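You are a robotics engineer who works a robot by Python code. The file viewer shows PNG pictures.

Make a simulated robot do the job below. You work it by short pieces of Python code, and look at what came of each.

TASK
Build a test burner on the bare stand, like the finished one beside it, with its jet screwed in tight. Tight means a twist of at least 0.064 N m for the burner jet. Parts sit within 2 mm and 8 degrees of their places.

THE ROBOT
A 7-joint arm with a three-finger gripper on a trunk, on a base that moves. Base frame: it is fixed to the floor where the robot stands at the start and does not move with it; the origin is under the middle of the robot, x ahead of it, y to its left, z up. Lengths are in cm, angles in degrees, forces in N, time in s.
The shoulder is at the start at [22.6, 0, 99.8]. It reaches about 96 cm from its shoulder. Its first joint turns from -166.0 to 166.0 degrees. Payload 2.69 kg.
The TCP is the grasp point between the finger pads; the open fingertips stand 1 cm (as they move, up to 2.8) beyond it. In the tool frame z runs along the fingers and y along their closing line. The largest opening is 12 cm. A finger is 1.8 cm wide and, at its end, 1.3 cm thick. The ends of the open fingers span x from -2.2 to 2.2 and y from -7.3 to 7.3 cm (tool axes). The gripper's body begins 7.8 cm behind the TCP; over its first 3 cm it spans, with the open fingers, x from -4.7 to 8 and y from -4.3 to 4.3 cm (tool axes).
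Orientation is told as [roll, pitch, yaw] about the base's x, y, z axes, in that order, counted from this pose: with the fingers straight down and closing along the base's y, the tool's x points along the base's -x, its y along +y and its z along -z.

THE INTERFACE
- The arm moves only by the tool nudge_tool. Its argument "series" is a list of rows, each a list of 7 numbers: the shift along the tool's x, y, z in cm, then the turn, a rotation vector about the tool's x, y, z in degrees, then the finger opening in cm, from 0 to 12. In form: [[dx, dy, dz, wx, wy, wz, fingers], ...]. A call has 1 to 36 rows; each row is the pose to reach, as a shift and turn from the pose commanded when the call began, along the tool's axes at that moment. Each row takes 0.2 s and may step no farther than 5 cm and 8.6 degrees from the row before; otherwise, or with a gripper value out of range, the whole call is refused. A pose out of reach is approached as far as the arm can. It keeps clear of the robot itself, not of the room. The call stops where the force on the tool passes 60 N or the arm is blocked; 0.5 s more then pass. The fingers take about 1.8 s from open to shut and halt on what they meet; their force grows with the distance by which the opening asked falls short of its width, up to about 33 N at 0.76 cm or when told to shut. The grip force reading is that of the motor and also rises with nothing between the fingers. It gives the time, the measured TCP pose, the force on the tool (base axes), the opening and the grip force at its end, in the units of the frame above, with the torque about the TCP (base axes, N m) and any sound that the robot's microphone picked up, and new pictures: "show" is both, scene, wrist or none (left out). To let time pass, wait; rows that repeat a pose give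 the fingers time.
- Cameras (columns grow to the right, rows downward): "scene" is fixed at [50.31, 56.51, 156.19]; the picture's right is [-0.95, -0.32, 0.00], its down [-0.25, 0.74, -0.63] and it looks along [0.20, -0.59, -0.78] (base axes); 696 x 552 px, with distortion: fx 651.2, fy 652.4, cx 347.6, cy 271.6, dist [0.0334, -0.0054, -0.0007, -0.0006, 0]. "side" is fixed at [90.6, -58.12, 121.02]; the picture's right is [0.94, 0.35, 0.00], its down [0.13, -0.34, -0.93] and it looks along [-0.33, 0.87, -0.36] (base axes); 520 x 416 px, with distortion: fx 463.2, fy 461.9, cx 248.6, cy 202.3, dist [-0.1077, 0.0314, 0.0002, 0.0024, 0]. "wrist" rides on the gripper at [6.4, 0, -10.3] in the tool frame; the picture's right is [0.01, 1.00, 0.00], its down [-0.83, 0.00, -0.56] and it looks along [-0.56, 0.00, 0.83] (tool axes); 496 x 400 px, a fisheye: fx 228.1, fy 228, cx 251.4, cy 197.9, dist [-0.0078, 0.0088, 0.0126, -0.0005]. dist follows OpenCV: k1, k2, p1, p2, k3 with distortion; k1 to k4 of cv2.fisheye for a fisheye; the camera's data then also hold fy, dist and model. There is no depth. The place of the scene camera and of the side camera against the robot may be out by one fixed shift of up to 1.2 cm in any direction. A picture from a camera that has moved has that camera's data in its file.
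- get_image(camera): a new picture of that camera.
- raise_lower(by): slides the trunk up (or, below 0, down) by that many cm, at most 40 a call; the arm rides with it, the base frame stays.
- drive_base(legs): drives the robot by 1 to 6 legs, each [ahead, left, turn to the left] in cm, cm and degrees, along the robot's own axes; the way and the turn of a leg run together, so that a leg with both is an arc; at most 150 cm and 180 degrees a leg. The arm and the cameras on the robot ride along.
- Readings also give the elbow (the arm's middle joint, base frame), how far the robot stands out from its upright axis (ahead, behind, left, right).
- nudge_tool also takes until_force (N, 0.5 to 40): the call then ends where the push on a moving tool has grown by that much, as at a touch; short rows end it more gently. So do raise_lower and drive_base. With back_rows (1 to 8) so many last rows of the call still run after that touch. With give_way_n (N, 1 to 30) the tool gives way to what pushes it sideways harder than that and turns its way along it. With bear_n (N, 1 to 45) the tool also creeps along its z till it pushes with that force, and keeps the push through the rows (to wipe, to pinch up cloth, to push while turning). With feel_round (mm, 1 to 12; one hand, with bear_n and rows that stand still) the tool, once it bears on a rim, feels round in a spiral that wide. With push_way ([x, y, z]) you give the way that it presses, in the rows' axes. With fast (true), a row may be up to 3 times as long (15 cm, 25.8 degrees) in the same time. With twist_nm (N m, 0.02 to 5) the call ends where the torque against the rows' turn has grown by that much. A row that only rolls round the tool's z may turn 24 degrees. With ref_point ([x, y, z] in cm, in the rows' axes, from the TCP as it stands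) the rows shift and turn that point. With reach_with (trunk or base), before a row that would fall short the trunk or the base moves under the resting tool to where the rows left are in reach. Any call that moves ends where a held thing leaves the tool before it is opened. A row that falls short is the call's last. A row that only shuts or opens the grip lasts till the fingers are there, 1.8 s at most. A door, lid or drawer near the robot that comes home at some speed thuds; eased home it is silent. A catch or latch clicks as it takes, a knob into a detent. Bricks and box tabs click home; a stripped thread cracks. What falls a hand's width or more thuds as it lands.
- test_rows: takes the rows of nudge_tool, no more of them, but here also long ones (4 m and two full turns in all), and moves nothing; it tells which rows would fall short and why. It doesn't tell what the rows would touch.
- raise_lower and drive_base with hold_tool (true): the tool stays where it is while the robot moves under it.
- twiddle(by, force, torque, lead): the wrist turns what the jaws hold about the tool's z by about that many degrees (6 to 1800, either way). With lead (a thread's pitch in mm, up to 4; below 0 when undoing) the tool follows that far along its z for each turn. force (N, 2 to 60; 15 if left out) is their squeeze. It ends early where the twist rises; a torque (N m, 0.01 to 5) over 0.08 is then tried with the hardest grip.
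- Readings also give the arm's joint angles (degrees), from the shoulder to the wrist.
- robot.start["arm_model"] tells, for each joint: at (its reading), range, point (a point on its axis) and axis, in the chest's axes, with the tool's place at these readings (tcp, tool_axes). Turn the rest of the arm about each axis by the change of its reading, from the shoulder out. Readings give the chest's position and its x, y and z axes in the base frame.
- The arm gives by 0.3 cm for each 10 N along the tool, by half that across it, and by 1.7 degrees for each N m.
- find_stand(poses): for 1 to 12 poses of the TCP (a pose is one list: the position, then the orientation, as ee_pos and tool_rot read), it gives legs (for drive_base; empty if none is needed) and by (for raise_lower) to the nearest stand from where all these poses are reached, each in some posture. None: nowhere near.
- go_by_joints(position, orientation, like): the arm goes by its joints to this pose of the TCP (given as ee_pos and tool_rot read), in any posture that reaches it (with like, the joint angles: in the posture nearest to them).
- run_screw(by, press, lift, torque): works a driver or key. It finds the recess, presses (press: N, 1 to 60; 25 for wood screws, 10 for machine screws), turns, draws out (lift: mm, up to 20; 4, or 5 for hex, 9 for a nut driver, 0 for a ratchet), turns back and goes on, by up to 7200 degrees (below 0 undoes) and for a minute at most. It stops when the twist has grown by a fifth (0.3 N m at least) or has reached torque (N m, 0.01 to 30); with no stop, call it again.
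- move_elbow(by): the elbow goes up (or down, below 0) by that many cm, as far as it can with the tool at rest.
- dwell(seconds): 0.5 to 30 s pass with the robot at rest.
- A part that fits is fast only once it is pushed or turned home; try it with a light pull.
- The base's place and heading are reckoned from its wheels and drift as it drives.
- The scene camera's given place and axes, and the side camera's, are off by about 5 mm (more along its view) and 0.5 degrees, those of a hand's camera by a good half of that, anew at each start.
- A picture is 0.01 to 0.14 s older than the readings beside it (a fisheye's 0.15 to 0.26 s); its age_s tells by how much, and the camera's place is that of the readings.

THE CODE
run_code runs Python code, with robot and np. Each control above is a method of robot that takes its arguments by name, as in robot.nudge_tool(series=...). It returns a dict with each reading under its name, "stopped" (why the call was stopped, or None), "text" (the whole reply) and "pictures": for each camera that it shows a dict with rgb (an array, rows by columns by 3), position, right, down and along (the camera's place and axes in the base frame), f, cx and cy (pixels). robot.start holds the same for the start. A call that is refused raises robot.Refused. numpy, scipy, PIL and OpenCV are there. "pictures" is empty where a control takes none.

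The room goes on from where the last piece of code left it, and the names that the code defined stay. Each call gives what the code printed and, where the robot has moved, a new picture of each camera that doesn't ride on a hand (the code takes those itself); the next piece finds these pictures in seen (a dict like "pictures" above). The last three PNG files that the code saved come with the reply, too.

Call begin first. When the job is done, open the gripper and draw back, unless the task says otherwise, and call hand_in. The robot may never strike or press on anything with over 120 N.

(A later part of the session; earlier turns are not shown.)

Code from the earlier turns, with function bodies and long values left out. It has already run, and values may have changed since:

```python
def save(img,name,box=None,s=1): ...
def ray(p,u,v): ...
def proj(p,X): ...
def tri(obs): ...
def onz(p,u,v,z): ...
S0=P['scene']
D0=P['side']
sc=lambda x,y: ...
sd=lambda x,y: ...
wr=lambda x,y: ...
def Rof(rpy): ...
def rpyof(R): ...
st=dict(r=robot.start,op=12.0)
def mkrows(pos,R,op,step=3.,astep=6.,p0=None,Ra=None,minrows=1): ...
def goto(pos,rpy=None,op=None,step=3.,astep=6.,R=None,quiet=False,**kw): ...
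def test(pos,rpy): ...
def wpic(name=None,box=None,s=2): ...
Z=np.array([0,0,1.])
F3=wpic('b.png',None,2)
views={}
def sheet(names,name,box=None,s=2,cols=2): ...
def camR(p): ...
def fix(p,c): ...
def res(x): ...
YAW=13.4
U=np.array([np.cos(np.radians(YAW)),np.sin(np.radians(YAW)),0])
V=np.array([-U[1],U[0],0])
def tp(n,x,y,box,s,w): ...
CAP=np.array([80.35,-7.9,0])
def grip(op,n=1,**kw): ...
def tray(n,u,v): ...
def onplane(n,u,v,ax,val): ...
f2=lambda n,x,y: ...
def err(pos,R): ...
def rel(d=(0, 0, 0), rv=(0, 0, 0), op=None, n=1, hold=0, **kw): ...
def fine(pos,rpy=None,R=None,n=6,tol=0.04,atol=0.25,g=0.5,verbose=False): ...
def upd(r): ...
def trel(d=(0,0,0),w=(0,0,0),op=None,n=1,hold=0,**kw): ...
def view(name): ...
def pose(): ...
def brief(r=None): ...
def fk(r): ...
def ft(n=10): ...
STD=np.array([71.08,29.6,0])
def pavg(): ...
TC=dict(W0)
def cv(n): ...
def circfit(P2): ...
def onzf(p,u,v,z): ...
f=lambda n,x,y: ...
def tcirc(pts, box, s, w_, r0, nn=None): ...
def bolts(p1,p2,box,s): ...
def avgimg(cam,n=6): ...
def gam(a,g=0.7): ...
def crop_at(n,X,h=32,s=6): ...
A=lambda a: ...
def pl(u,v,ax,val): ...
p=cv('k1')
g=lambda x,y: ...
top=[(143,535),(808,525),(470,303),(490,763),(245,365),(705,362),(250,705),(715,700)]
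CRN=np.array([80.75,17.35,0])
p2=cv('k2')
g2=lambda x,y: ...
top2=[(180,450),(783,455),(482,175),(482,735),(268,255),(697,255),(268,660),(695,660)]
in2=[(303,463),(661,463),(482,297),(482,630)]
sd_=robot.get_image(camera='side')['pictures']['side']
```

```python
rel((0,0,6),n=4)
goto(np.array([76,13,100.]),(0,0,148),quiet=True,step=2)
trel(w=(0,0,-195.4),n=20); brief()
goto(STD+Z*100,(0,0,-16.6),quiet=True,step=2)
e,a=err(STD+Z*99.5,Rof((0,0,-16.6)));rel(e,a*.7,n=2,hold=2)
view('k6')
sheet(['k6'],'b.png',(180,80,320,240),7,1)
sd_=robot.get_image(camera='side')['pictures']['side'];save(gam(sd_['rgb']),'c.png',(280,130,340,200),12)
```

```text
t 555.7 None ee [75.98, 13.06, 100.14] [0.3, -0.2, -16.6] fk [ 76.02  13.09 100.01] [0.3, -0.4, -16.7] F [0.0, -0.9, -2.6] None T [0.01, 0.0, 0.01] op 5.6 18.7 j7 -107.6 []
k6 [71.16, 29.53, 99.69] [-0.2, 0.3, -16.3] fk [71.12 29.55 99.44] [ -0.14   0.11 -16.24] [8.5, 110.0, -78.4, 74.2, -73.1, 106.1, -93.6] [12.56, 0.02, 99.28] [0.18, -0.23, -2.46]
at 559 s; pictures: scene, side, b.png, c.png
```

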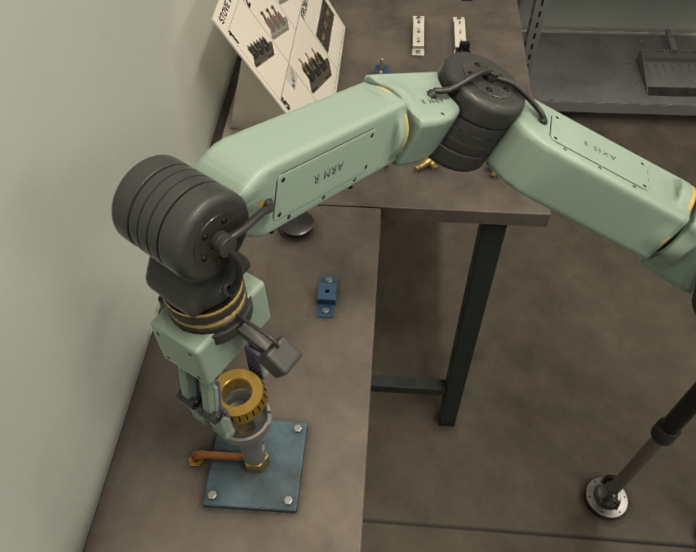

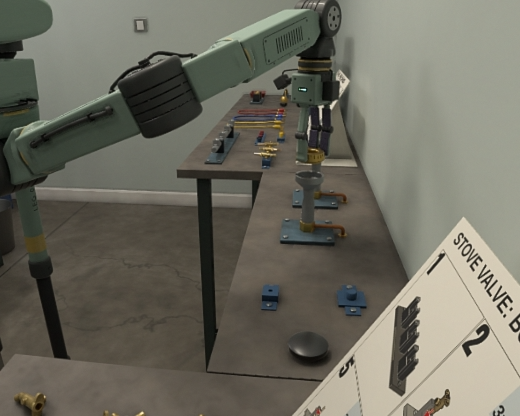

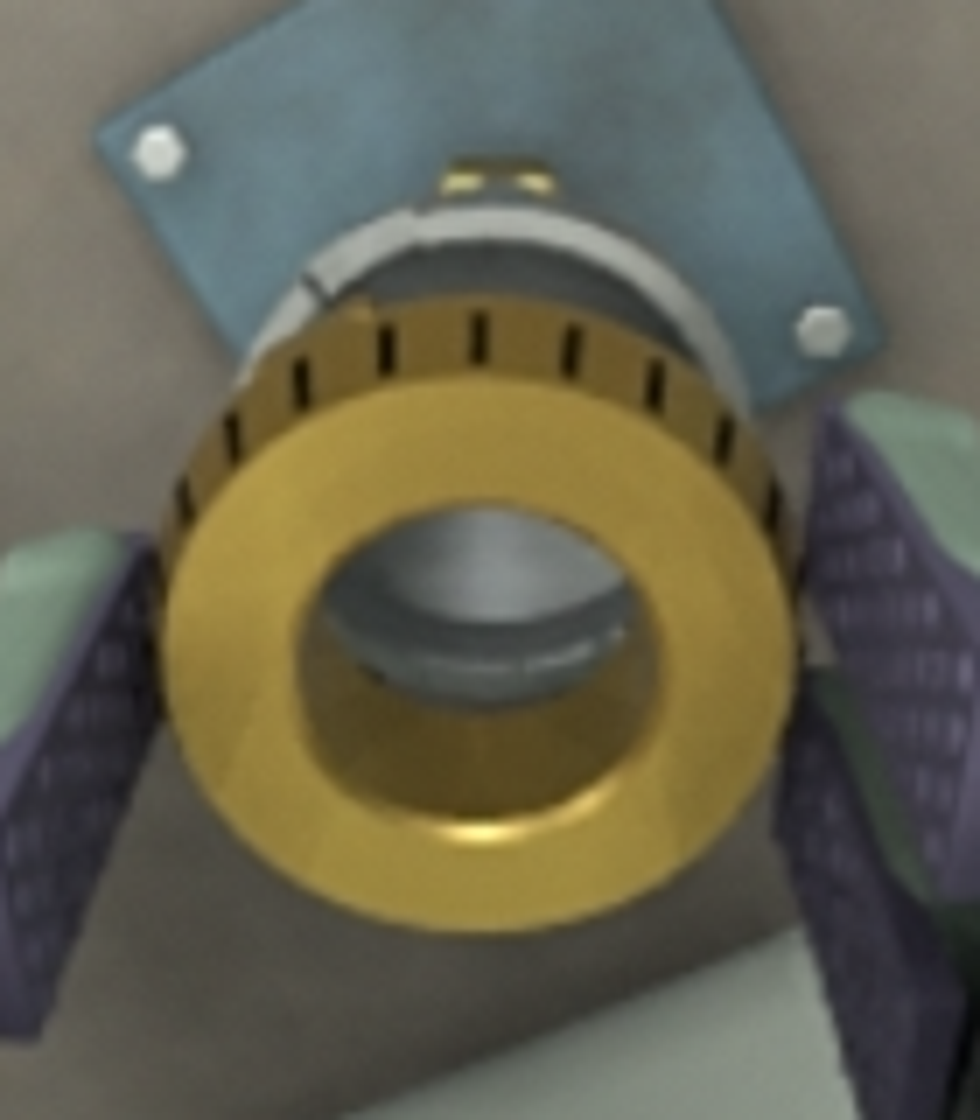

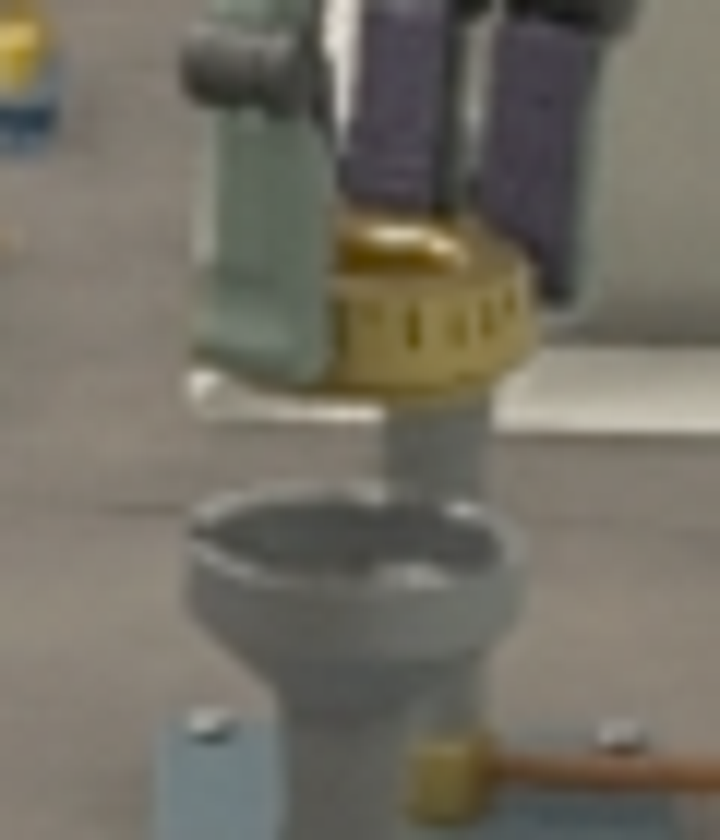

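```python
bx=(180,80)
print('crown top',tcirc([(163,640),(797,645),(480,375),(480,934),(255,458),(705,460),(258,855),(700,858)],bx,7,(980,1120),2.71,[(480,365)]))
print('crown hole',tcirc([(295,662),(665,662),(480,500),(480,838)],bx,7,(980,1120),1.58))
print('t10 rim',tcirc([(895,310),(1251,310),(1073,478),(1029,152),(1115,152),(945,195),(1200,195),(945,430),(1200,432)],(170,80),4.5,(720,720),2.95,[(1029,152),(1115,152)]),views['t10']['tcp'])
print('t9 rim',tcirc([(108,455),(592,455),(350,662),(286,252),(409,253),(180,308),(520,308),(175,600),(525,600)],(170,80),4.5,(720,720),2.95,[(286,252),(409,253)]),views['t9']['tcp'])
h=lambda x,y,z:onzf(TC,180+x/7-.5,80+y/7-.5,z)
for z in (6.1,6.3,6.5):
    c,r_,s_=circfit([h(*q,z) for q in [(240,385),(300,293),(490,203),(600,226),(690,297),(748,400)]])
    c2,r2,s2=circfit([h(*q,z) for q in [(490,240),(600,264),(690,347),(490,666),(600,640),(415,245)]])
    print(z,c.round(2),round(r_,2),round(s_,3),c2.round(2),round(r2,2),round(s2,3),[np.degrees(np.arctan2(*(h(*q,z)[:2]-c2)[::-1])).round(1) for q in [(300,290),(413,222)]])
print([np.degrees(np.arctan2(*(h(*q,1.85)[:2]-np.array([0.0,0.02]))[::-1])).round(1) for q in [(236,455),(304,405),(388,373),(479,362),(570,374),(654,407),(722,459)]])
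```

```text
crown top {'c': array([-0.078, -0.032,  1.605]), 'sd': np.float64(0.005), 'az': np.float64(0.1)}
crown hole {'c': array([ 0.037, -0.028,  1.433]), 'sd': np.float64(0.029)}
t10 rim {'c': array([ 0.052, -0.063,  5.289]), 'sd': np.float64(0.018), 'az': np.float64(-0.3)} [71.03729504 29.65280541 98.47381228]
t9 rim {'c': array([ 0.025, -0.072,  0.364]), 'sd': np.float64(0.017), 'az': np.float64(-0.3)} [71.14734311 29.65917159 93.54351021]
6.1 [0.24 0.08] 2.83 0.033 [0.2  0.02] 2.53 0.018 [np.float64(-44.8), np.float64(-15.9)]
6.3 [0.16 0.08] 2.87 0.034 [0.13 0.02] 2.57 0.018 [np.float64(-44.8), np.float64(-15.9)]
6.5 [0.09 0.08] 2.9 0.034 [0.05 0.02] 2.6 0.019 [np.float64(-44.8), np.float64(-15.9)]
[np.float64(-46.9), np.float64(-32.1), np.float64(-16.7), np.float64(-1.2), np.float64(14.4), np.float64(30.1), np.float64(45.7)]
at 559 s; pictures: none, as the robot has not moved
```

```python
r=trel((0.08,0.07,2.4),n=12,hold=2,until_force=3); brief()
view('k7')
sheet(['k7'],'b.png',(180,90,320,200),8,1)
sd_=robot.get_image(camera='side')['pictures']['side'];save(gam(sd_['rgb']),'c.png',(280,140,340,200),12)
```

```text
t 562.2 None ee [71.22, 29.66, 97.23] [-0.2, 0.3, -16.3] fk [71.18 29.6  97.06] [-0.2, 0.2, -16.3] F [0.9, 0.0, -2.4] [0.09, 0.1, -2.71] T [0.02, -0.02, 0.02] op 5.6 19.5 j7 -92.7 []
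k7 [71.22, 29.66, 97.24] [-0.2, 0.3, -16.3] fk [71.18 29.6  97.06] [ -0.24   0.16 -16.33] [9.2, 108.2, -79.5, 76.5, -74.1, 104.2, -92.7] [12.56, 0.02, 99.28] [0.07, -0.09, -2.45]
at 563 s; pictures: scene, side, b.png, c.png
```

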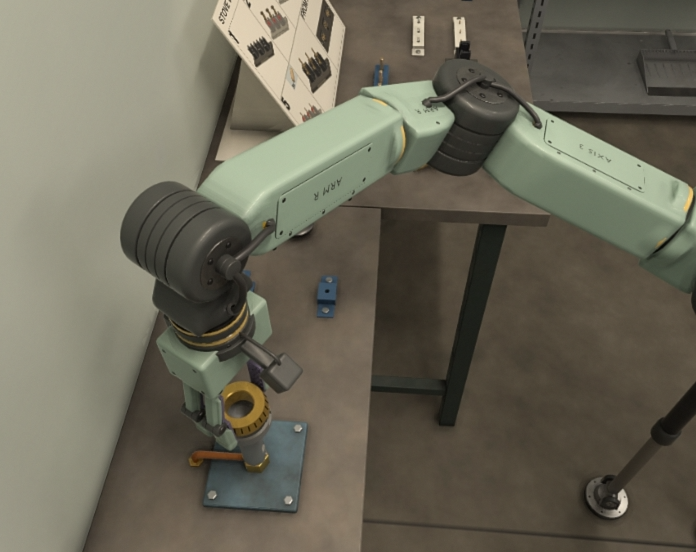

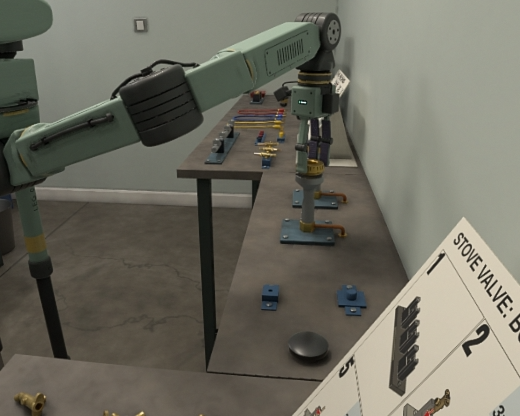

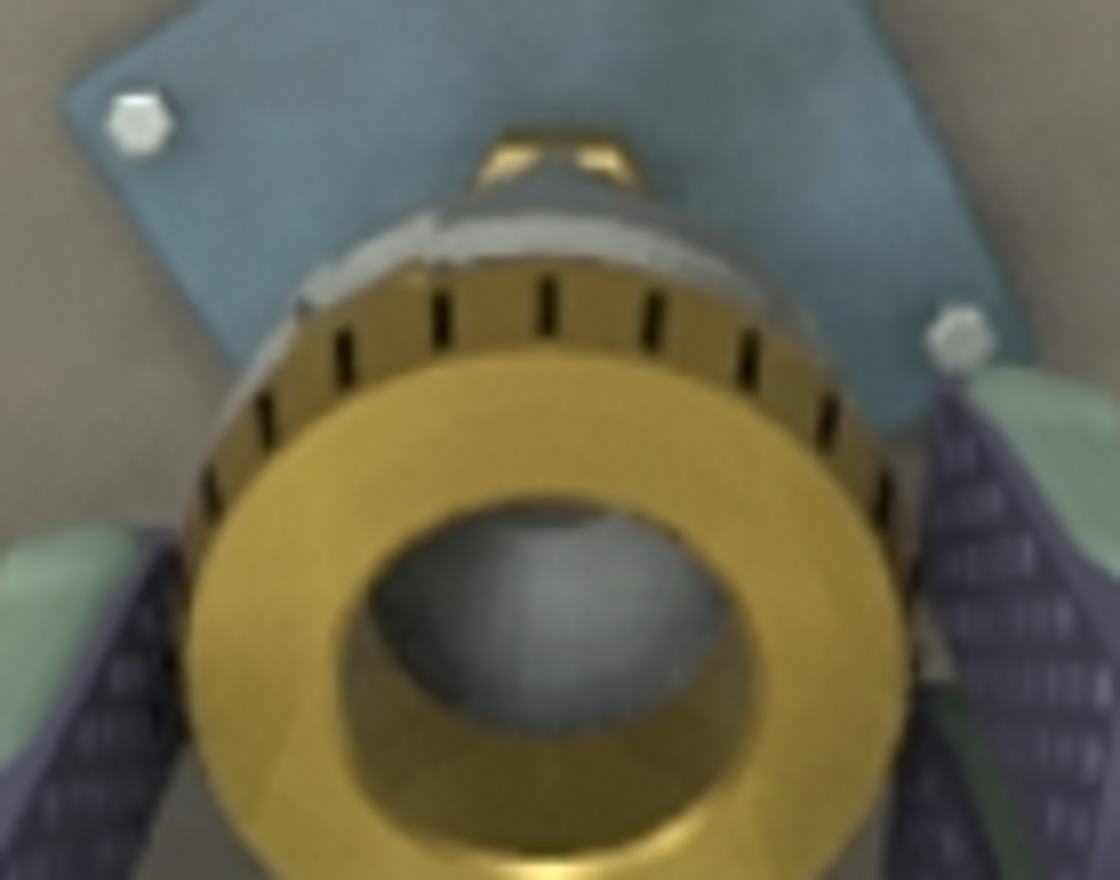

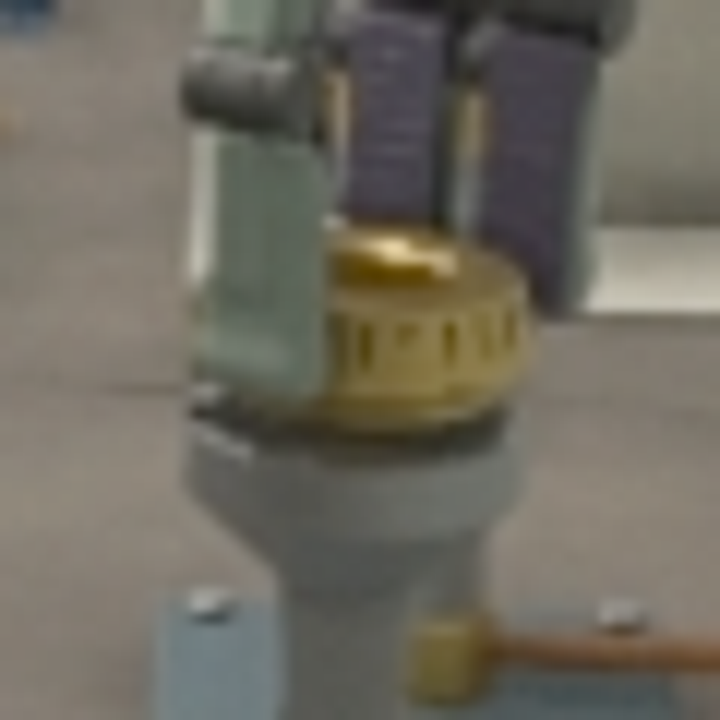

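```python
rel(-0.04*U,hold=1)
r=trel((0,0,1.6),n=26,until_force=5); brief()
view('k8')
sheet(['k8'],'b.png',(180,90,320,200),8,1)
sd_=robot.get_image(camera='side')['pictures']['side'];save(gam(sd_['rgb']),'c.png',(280,140,340,200),12)
```

```text
t 568.8 stopped in row 26: the force on the tool changed by as much as was asked; the commanded pose now lies on the row's line, as far along as the tool got ee [71.05, 29.55, 95.95] [-0.2, 0.0, -16.2] fk [71.01 29.58 95.88] [-0.1, 0.1, -16.2] F [0.0, -0.3, -2.0] None T [-0.03, -0.04, -0.03] op 5.6 19.3 j7 -92.0 []
k8 [71.05, 29.55, 95.95] [-0.2, 0.0, -16.2] fk [71.01 29.58 95.88] [ -0.08   0.07 -16.22] [9.9, 107.2, -79.9, 78.4, -74.7, 103.0, -92.0] [12.56, 0.02, 99.28] [-0.4, -0.33, -2.35]
at 569 s; pictures: scene, side, b.png, c.png
```

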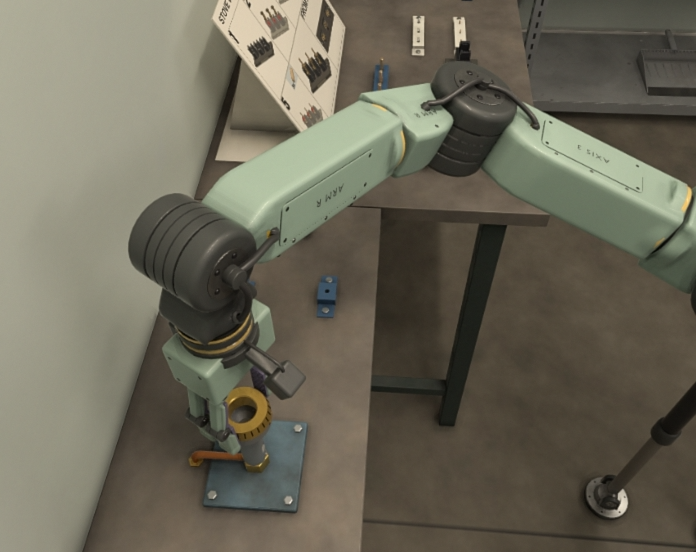

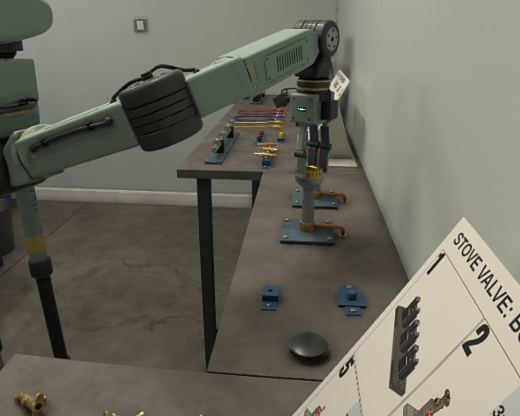

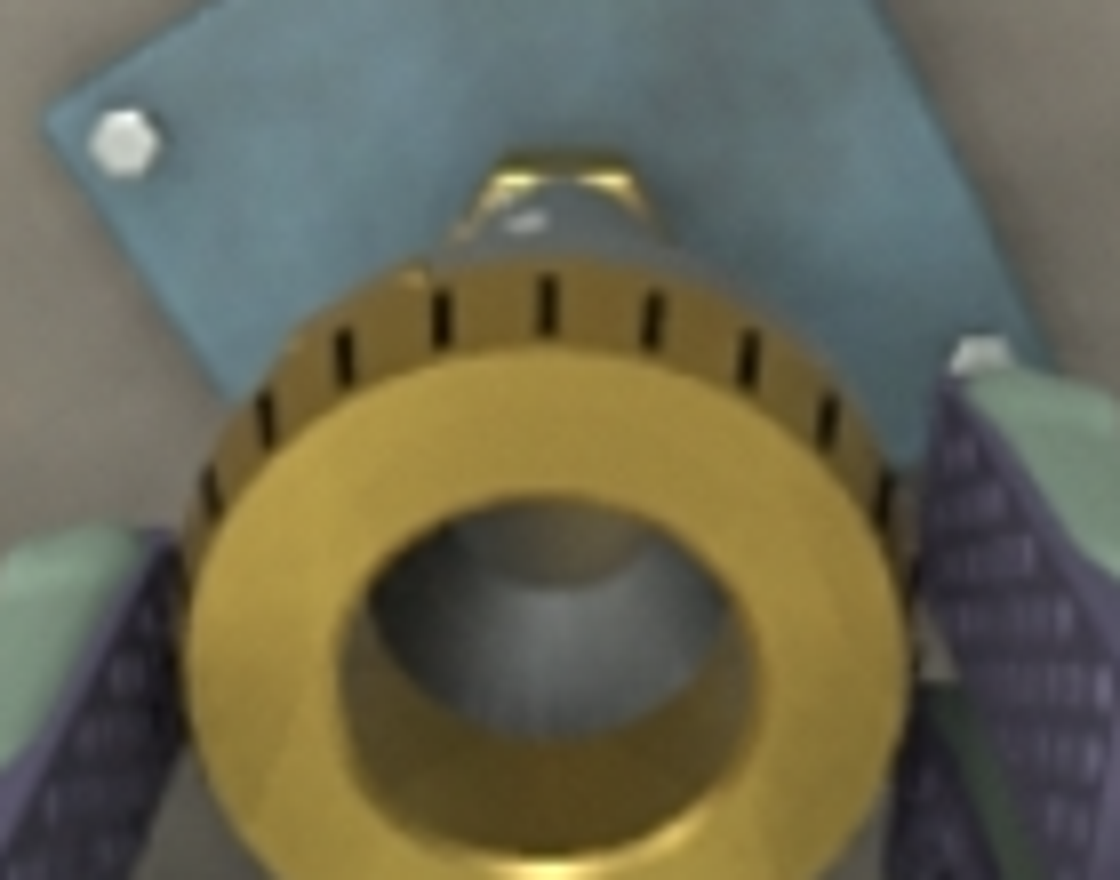

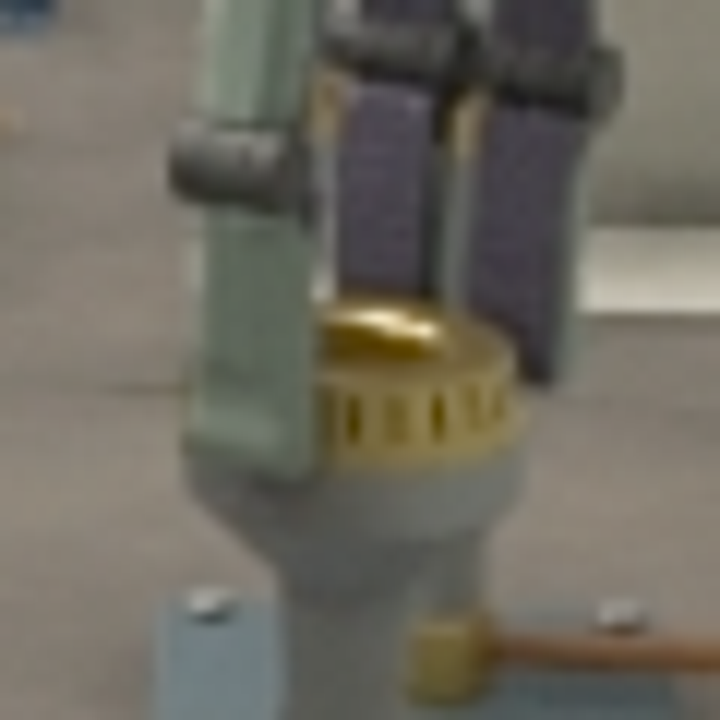

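```python
r=trel(n=6,bear_n=3); brief()
trel((0,0,-0.06),hold=2); brief()
grip(6.3,2); grip(8.0,1); view('k9')
rel((0,0,4.5),n=4)
goto(STD+Z*100.5,(0,0,YAW),quiet=True); view('k10')
goto(STD-9*U+Z*100.5,(0,0,YAW),op=12,quiet=True)
goto(STD-9*U+Z*93,(0,-35,YAW),quiet=True); view('k11')
sheet(['F3','k11'],'b.png',(195,90,295,270),6,2)
sheet(['k9','k10'],'a.png',(170,80,330,240),4.5,2)
```

```text
t 570.8 None ee [71.06, 29.56, 95.95] [0.0, 0.0, -16.3] fk [71.06 29.61 95.88] [0.0, -0.0, -16.2] F [0.3, -0.7, -0.1] [0.1, -0.13, 0.54] T [0.04, -0.06, 0.0] op 5.6 19.1 j7 -92.0 []
t 571.4 None ee [71.06, 29.56, 95.95] [0.0, -0.1, -16.3] fk [71.06 29.61 95.88] [0.0, -0.0, -16.2] F [0.0, 0.1, -0.1] [0.12, -0.25, 0.27] T [-0.01, -0.08, -0.02] op 5.6 19.4 j7 -92.0 []
t 572.2 None ee [71.06, 29.6, 95.86] [0.0, 0.0, -16.2] fk [71.08 29.55 95.72] [-0.0, 0.0, -16.3] F [0.3, 0.3, -0.2] [0.23, 0.13, -0.09] T [0.03, -0.01, -0.05] op 6.28 0.0 j7 -92.0 []
t 573.0 None ee [71.05, 29.6, 95.86] [0.0, 0.0, -16.2] fk [71.08 29.55 95.72] [-0.0, 0.0, -16.3] F [0.6, -1.1, -0.2] [-0.12, 0.09, 0.17] T [0.01, 0.0, -0.02] op 8.0 0.1 j7 -92.0 []
k9 [71.05, 29.6, 95.86] [0.0, 0.0, -16.2] fk [71.08 29.55 95.72] [ -0.02   0.03 -16.27] [10.0, 107.1, -80.0, 78.5, -74.8, 102.8, -92.0] [12.55, 0.01, 99.29] [-0.38, 0.12, 0.09]
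k10 [71.04, 29.63, 100.53] [0.1, 0.0, 13.1] fk [ 71.21  29.63 100.37] [ 0.08 -0.   13.19] [7.7, 109.0, -76.0, 73.1, -75.0, 108.2, -123.0] [12.55, 0.01, 99.29] [-0.18, -0.6, -0.17]
k11 [62.22, 27.73, 93.12] [-0.2, -34.9, 13.2] fk [62.32 27.61 92.97] [ -0.19 -34.93  13.21] [25.1, 109.5, -77.0, 126.9, -101.7, 89.0, -88.6] [12.55, 0.01, 99.29] [0.23, 0.2, -0.08]
at 580 s; pictures: scene, side, b.png, a.png
```

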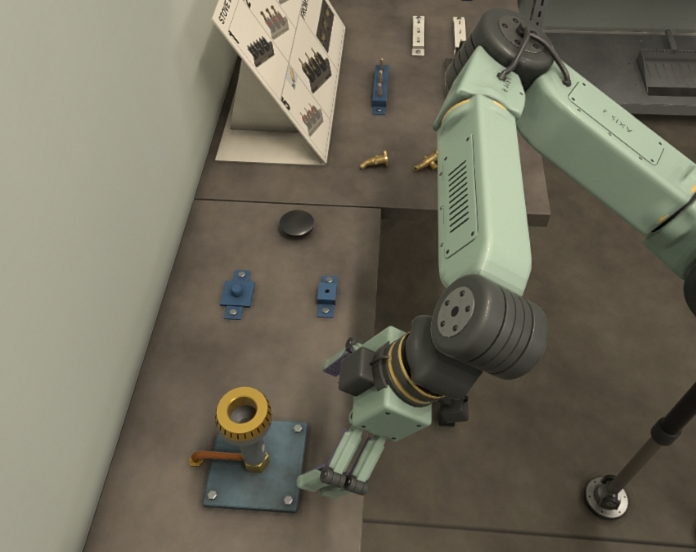

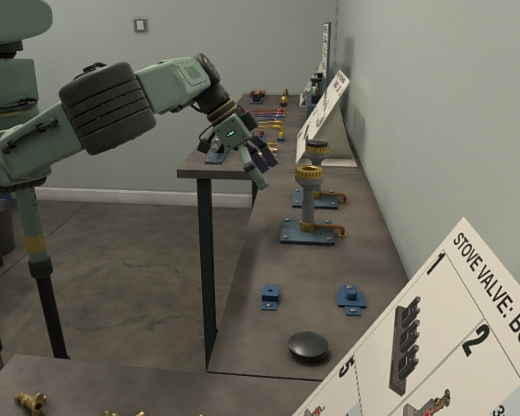

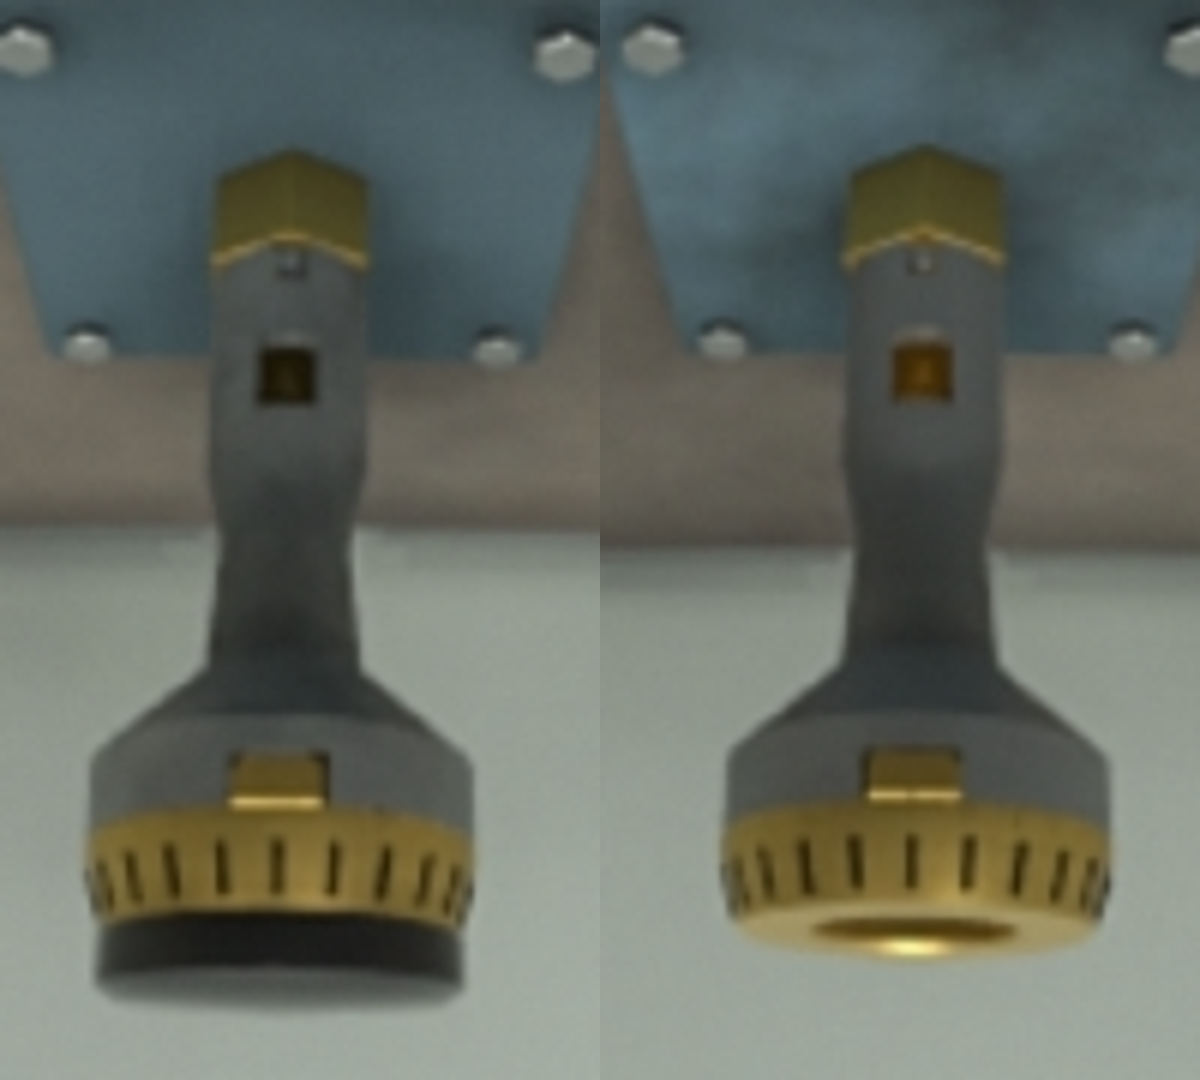

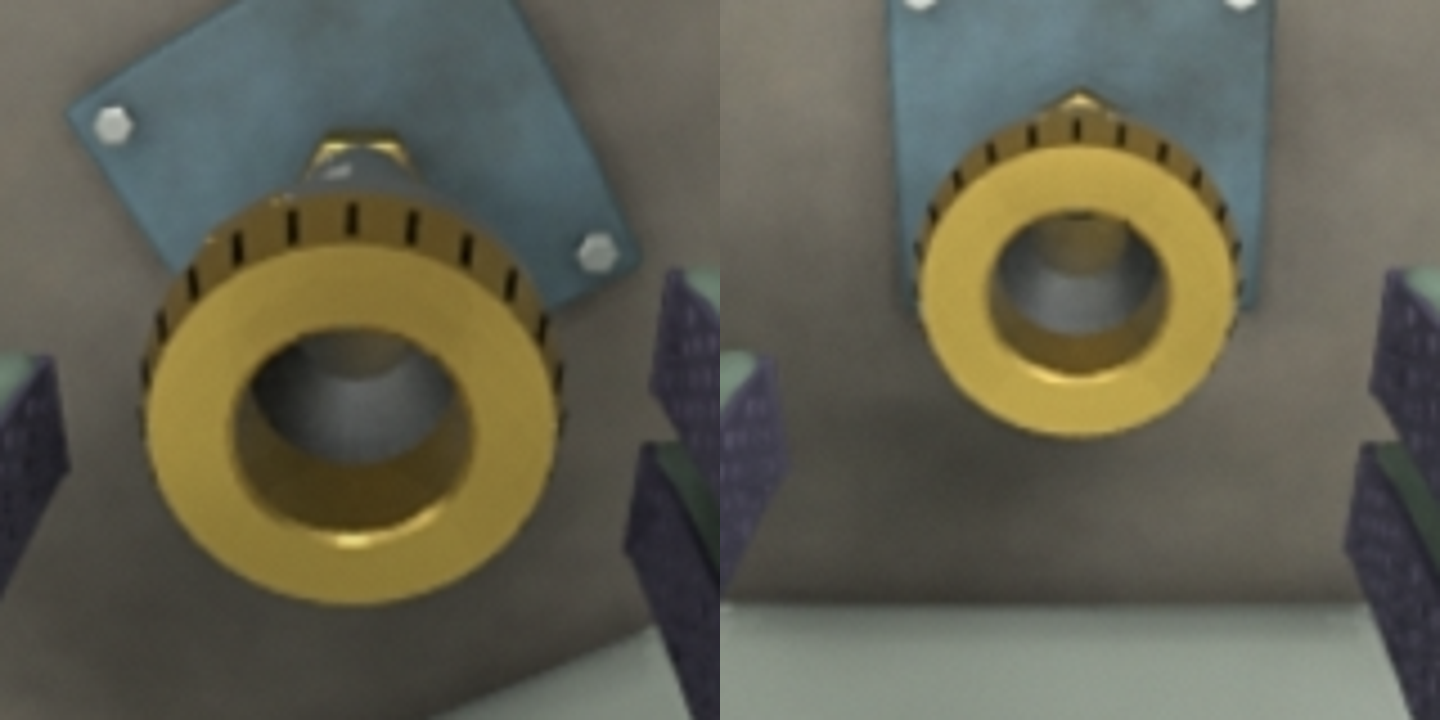

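```python
pb=onz(S0,327,163,79.6);pt,e=tri([(S0,212,22),(D0,464,217)]);print(pb,pt,e,(pb-CAP)@U,(pb-CAP)@V,(pt-CAP)@U,(pt-CAP)@V)
goto(STD-11*U+Z*99,(0,-25,YAW),quiet=True)
goto(CAP-10*U+3*V+Z*97,(0,-25,YAW),op=8,quiet=True); print(st['r']['elbow'])
goto(CAP-6*U+1*V+Z*85.5,(0,-40,YAW),quiet=True,step=2,until_force=8); view('p0'); print(st['r']['elbow'])
save(views['p0']['rgb'],'a.png',None,2)
crop_at('p0',CAP+Z*81,48,10).save('b.png')
```

```text
[ 81.02 -23.62  79.6 ] [ 95.49 -18.29 106.02] [0.15, 0.15] -2.991317204527856 -15.4473079007928 12.31996607878597 -13.615804633497172
[37.72, -32.56, 101.98]
p0 [74.18, -8.17, 85.4] [-0.2, -39.9, 13.5] fk [74.14 -8.22 85.3 ] [ -0.14 -40.07  13.41] [77.4, 73.9, -74.4, 126.3, -115.2, 77.4, -149.3] [12.59, 0.03, 99.33] [0.4, 0.05, 0.04]
[33.47, -33.38, 90.34]
at 590 s; pictures: scene, side, a.png, b.png
```

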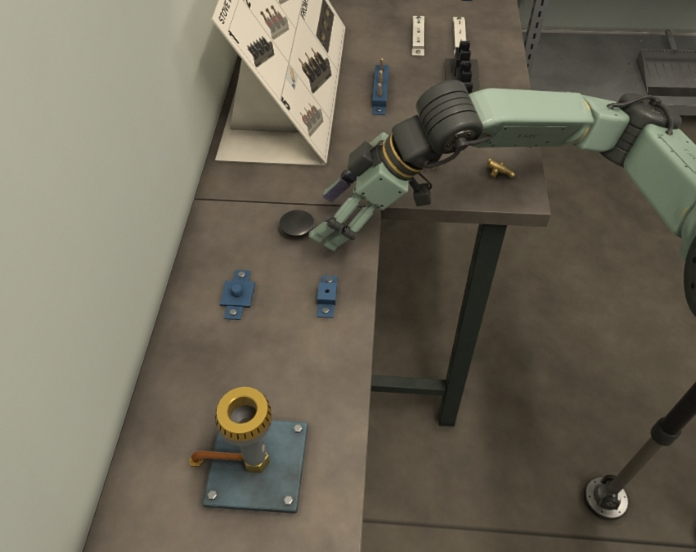

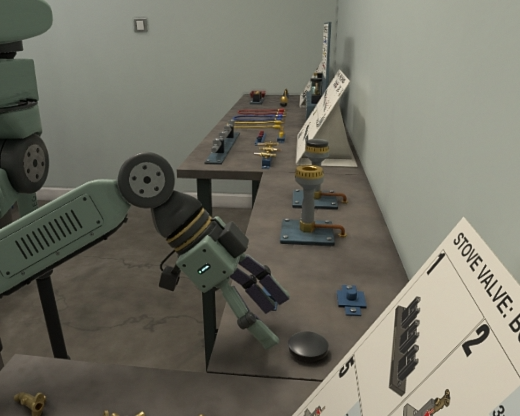

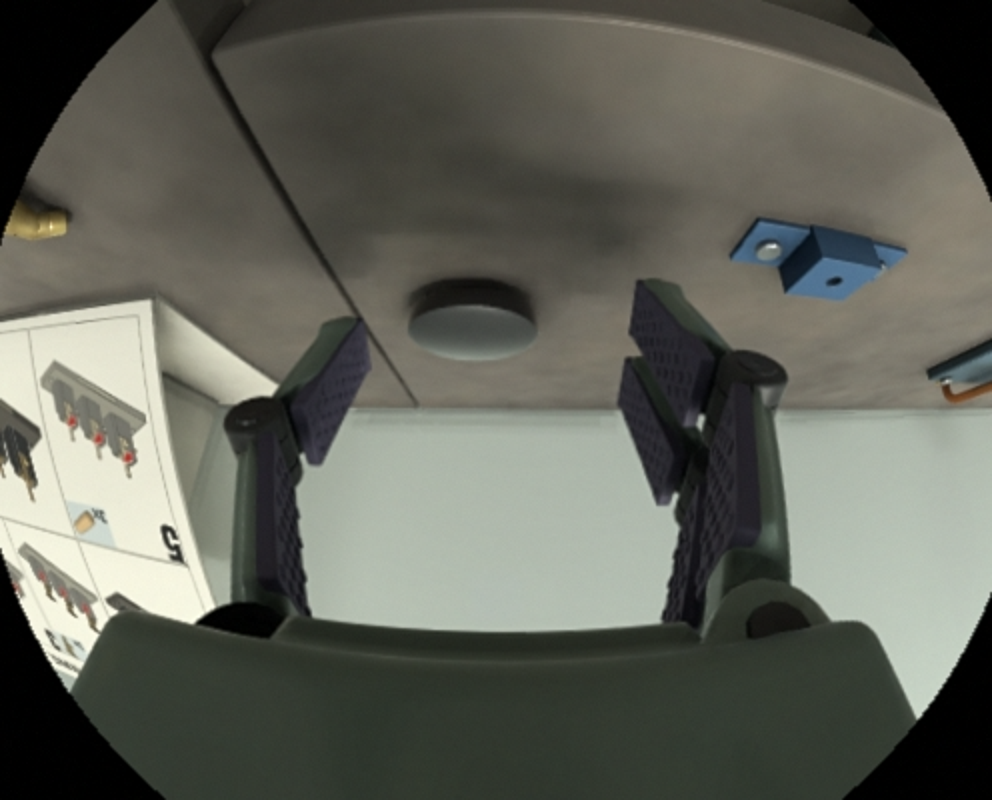

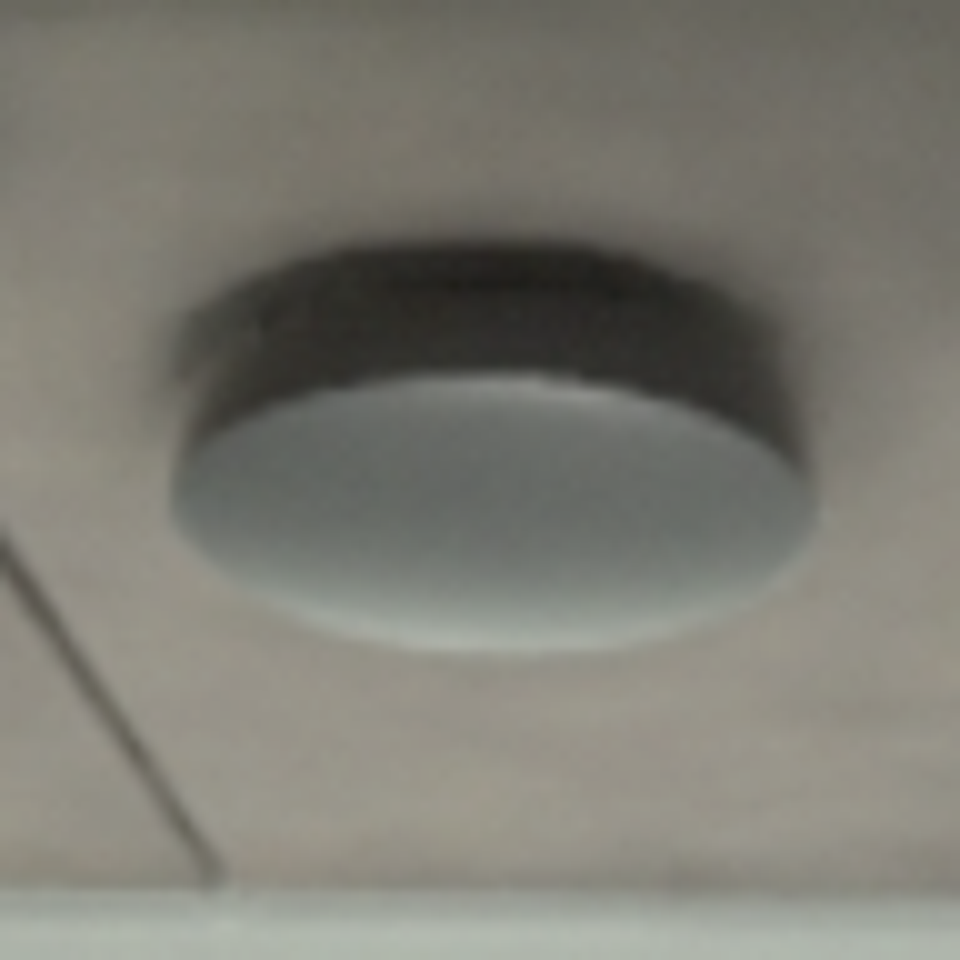

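```python
goto(CAP-7*U+2*V+Z*91,(0,-25,0),quiet=True,step=2); print(st['r']['elbow'])
r=upd(robot.move_elbow(by=14)); print(r['elbow'],r['stopped'])
goto(CAP-4*U+2*V+Z*91,(0,0,-40),quiet=True,step=2); print(st['r']['elbow'])
goto(CAP+Z*86,(0,0,-40),quiet=True,step=1.5,op=7.2,until_force=8); view('p1'); print(st['r']['elbow'])
save(gam(views['p1']['rgb']),'b.png',(190,95,310,215),8)
```

```text
[39.68, -31.8, 98.93]
[35.68, -31.1, 113.01] None
[45.42, -25.69, 110.59]
p1 [80.23, -7.87, 85.98] [0.1, -0.1, -40.0] fk [80.16 -7.85 85.9 ] [  0.03   0.07 -40.06] [49.5, 103.6, -90.4, 81.9, -76.4, 91.5, -107.4] [12.58, 0.02, 99.42] [-0.11, -0.3, 0.1]
[47.94, -24.22, 107.77]
at 598 s; pictures: scene, side, b.png
```

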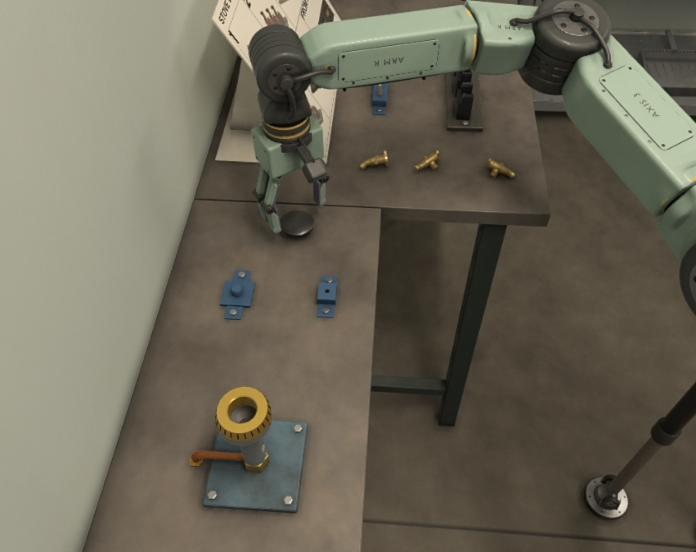

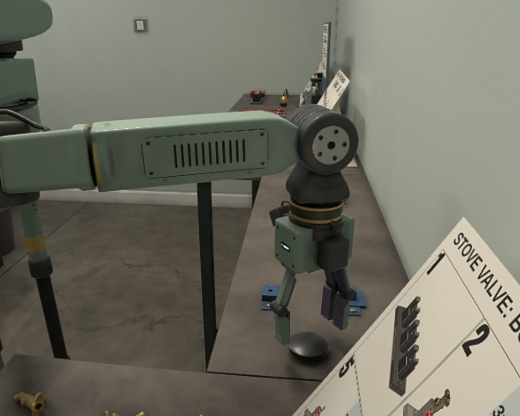

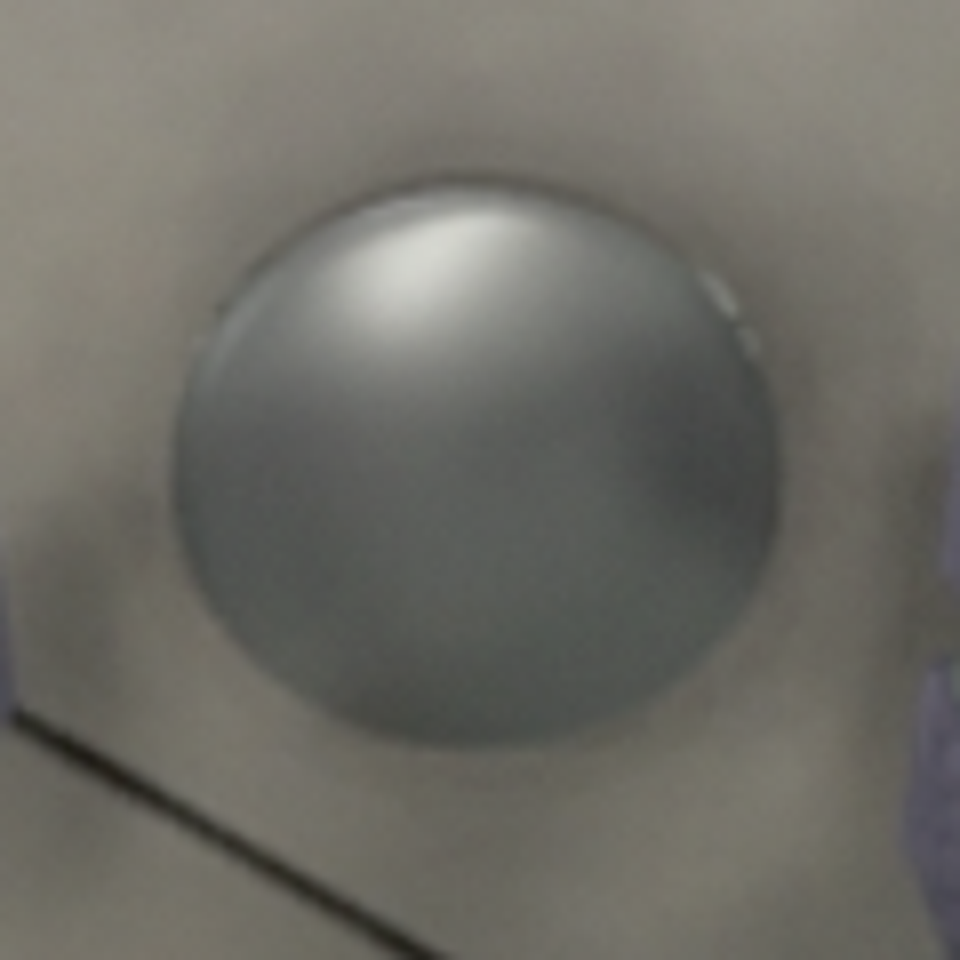

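```python
pa=cv('p0');ua,va=proj(pa,CAP+Z*81)[0].astype(int);ga=lambda x,y:(ua-48+x/10-.5,va-48+y/10-.5)
pb_=cv('p1')
ta=[(172,505),(818,510),(490,370),(300,394),(690,402),(215,440),(775,450),(230,575),(765,580)]
tb=[(170,470),(784,470),(476,184),(476,750),(258,272),(695,270),(260,672),(695,672)]
for z in (81.0,81.2,81.4,81.6):
    c,r_,s_=circfit([onzf(pa,*ga(*q),z) for q in ta]);c2,r2,s2=circfit([onzf(pb_,*g2(*q),z) for q in tb])
    print(z,c.round(2),round(r_,2),round(s_,3),'|',c2.round(2),round(r2,2),round(s2,3), [np.linalg.norm(onzf(pa,*ga(490,290),z-dz)[:2]-c).round(2) for dz in (0.6,0.8,1.0)])
print(tcirc(tb,(190,95),8,(960,960),2.7))
# cap on the model
pm=dict(TC);print(fix(F3,np.zeros(6))['position'])
for nm,(x,y) in dict(ringbot=(280,808),ringtop=(279,912),captop=(278,968)).items():
    o,d=ray(F3,195+x/6-.5,90+y/6-.5); 
    for rr in (2.5,2.7,2.9):
        t=((np.array([66.4,49.05,0])-rr*U-o)@U)/(d@U); print(nm,rr,(o+t*d)[2].round(2),end=' | ')
    print()
```

```text
81.0 [80.89 -7.78] 2.79 0.026 | [80.29 -7.9 ] 2.8 0.016 [np.float64(2.99), np.float64(2.64), np.float64(2.3)]
81.2 [80.44 -7.85] 2.73 0.025 | [80.23 -7.85] 2.77 0.016 [np.float64(2.89), np.float64(2.54), np.float64(2.2)]
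81.4 [80.   -7.93] 2.66 0.025 | [80.16 -7.79] 2.73 0.015 [np.float64(2.79), np.float64(2.45), np.float64(2.1)]
81.6 [79.56 -8.  ] 2.59 0.024 | [80.1  -7.74] 2.69 0.015 [np.float64(2.69), np.float64(2.35), np.float64(2.0)]
{'c': array([0.123, 0.029, 4.364]), 'sd': np.float64(0.015)}
[48.68 44.98 98.11]
ringbot 2.5 93.92 | ringbot 2.7 93.97 | ringbot 2.9 94.03 | 
ringtop 2.5 95.17 | ringtop 2.7 95.21 | ringtop 2.9 95.25 | 
captop 2.5 95.83 | captop 2.7 95.86 | captop 2.9 95.89 |
at 598 s; pictures: none, as the robot has not moved
```

```python
trel((0.03,0.02,1.2),n=3,op=6.6,hold=1)
r=trel((0,0,1.28),n=8,hold=2,until_force=4); brief()
view('p2')
grip(5.9); grip(5.4,2); o_=st['r']['opening']; grip(4.85,3); view('p3')
r=rel((0,0,3),n=10,hold=1); brief(); view('p4')
sheet(['p2','p3','p4'],'b.png',(180,100,320,240),3.5,3)
sd_=robot.get_image(camera='side')['pictures']['side'];save(gam(sd_['rgb']),'c.png',(270,290,350,370),11)
```

```text
t 601.6 None ee [80.27, -7.92, 83.57] [0.2, -0.2, -39.8] fk [80.27 -7.83 83.54] [0.2, -0.2, -39.8] F [0.6, -0.8, 0.1] [0.39, -0.19, -0.72] T [0.0, -0.01, 0.03] op 6.6 0.1 j7 -107.1 []
p2 [80.27, -7.92, 83.58] [0.2, -0.2, -39.8] fk [80.23 -7.85 83.54] [  0.14  -0.18 -39.82] [49.7, 101.9, -91.8, 83.0, -78.1, 89.5, -107.1] [12.58, 0.02, 99.42] [0.45, -0.05, -0.01]
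t 602.7 None ee [80.28, -7.92, 83.58] [0.2, -0.2, -39.8] fk [80.23 -7.85 83.54] [0.1, -0.2, -39.8] F [0.3, -0.3, 0.1] [0.03, 0.06, 0.04] T [-0.01, 0.02, 0.01] op 5.88 1.0 j7 -107.1 []
t 603.5 None ee [80.27, -7.92, 83.58] [0.2, -0.2, -39.8] fk [80.27 -7.83 83.54] [0.2, -0.2, -39.8] F [-0.4, -0.1, -0.4] [0.13, 0.17, -0.11] T [0.0, 0.02, 0.0] op 5.4 0.0 j7 -107.1 []
t 604.7 None ee [80.27, -7.92, 83.59] [0.2, -0.2, -39.8] fk [80.27 -7.83 83.54] [0.2, -0.2, -39.8] F [-0.6, -0.5, 0.0] [-0.09, -0.01, -0.05] T [-0.01, -0.03, 0.01] op 5.33 19.0 j7 -107.1 []
p3 [80.27, -7.92, 83.59] [0.2, -0.2, -39.8] fk [80.27 -7.83 83.54] [  0.23  -0.21 -39.82] [49.7, 101.9, -91.8, 83.0, -78.1, 89.4, -107.1] [12.58, 0.02, 99.42] [0.05, 0.18, 0.4]
t 607.5 None ee [80.2, -7.96, 86.52] [0.2, -0.3, -39.8] fk [80.2  -7.87 86.47] [0.2, -0.2, -39.8] F [-0.2, -0.6, -2.5] None T [0.01, -0.01, -0.01] op 5.33 18.5 j7 -107.7 []
p4 [80.22, -7.97, 86.53] [0.2, -0.2, -39.8] fk [80.18 -7.93 86.41] [  0.13  -0.11 -39.76] [49.6, 103.9, -90.0, 81.8, -76.3, 91.8, -107.8] [12.59, 0.02, 99.42] [-0.14, 0.09, -2.14]
at 608 s; pictures: scene, side, b.png, c.png
```

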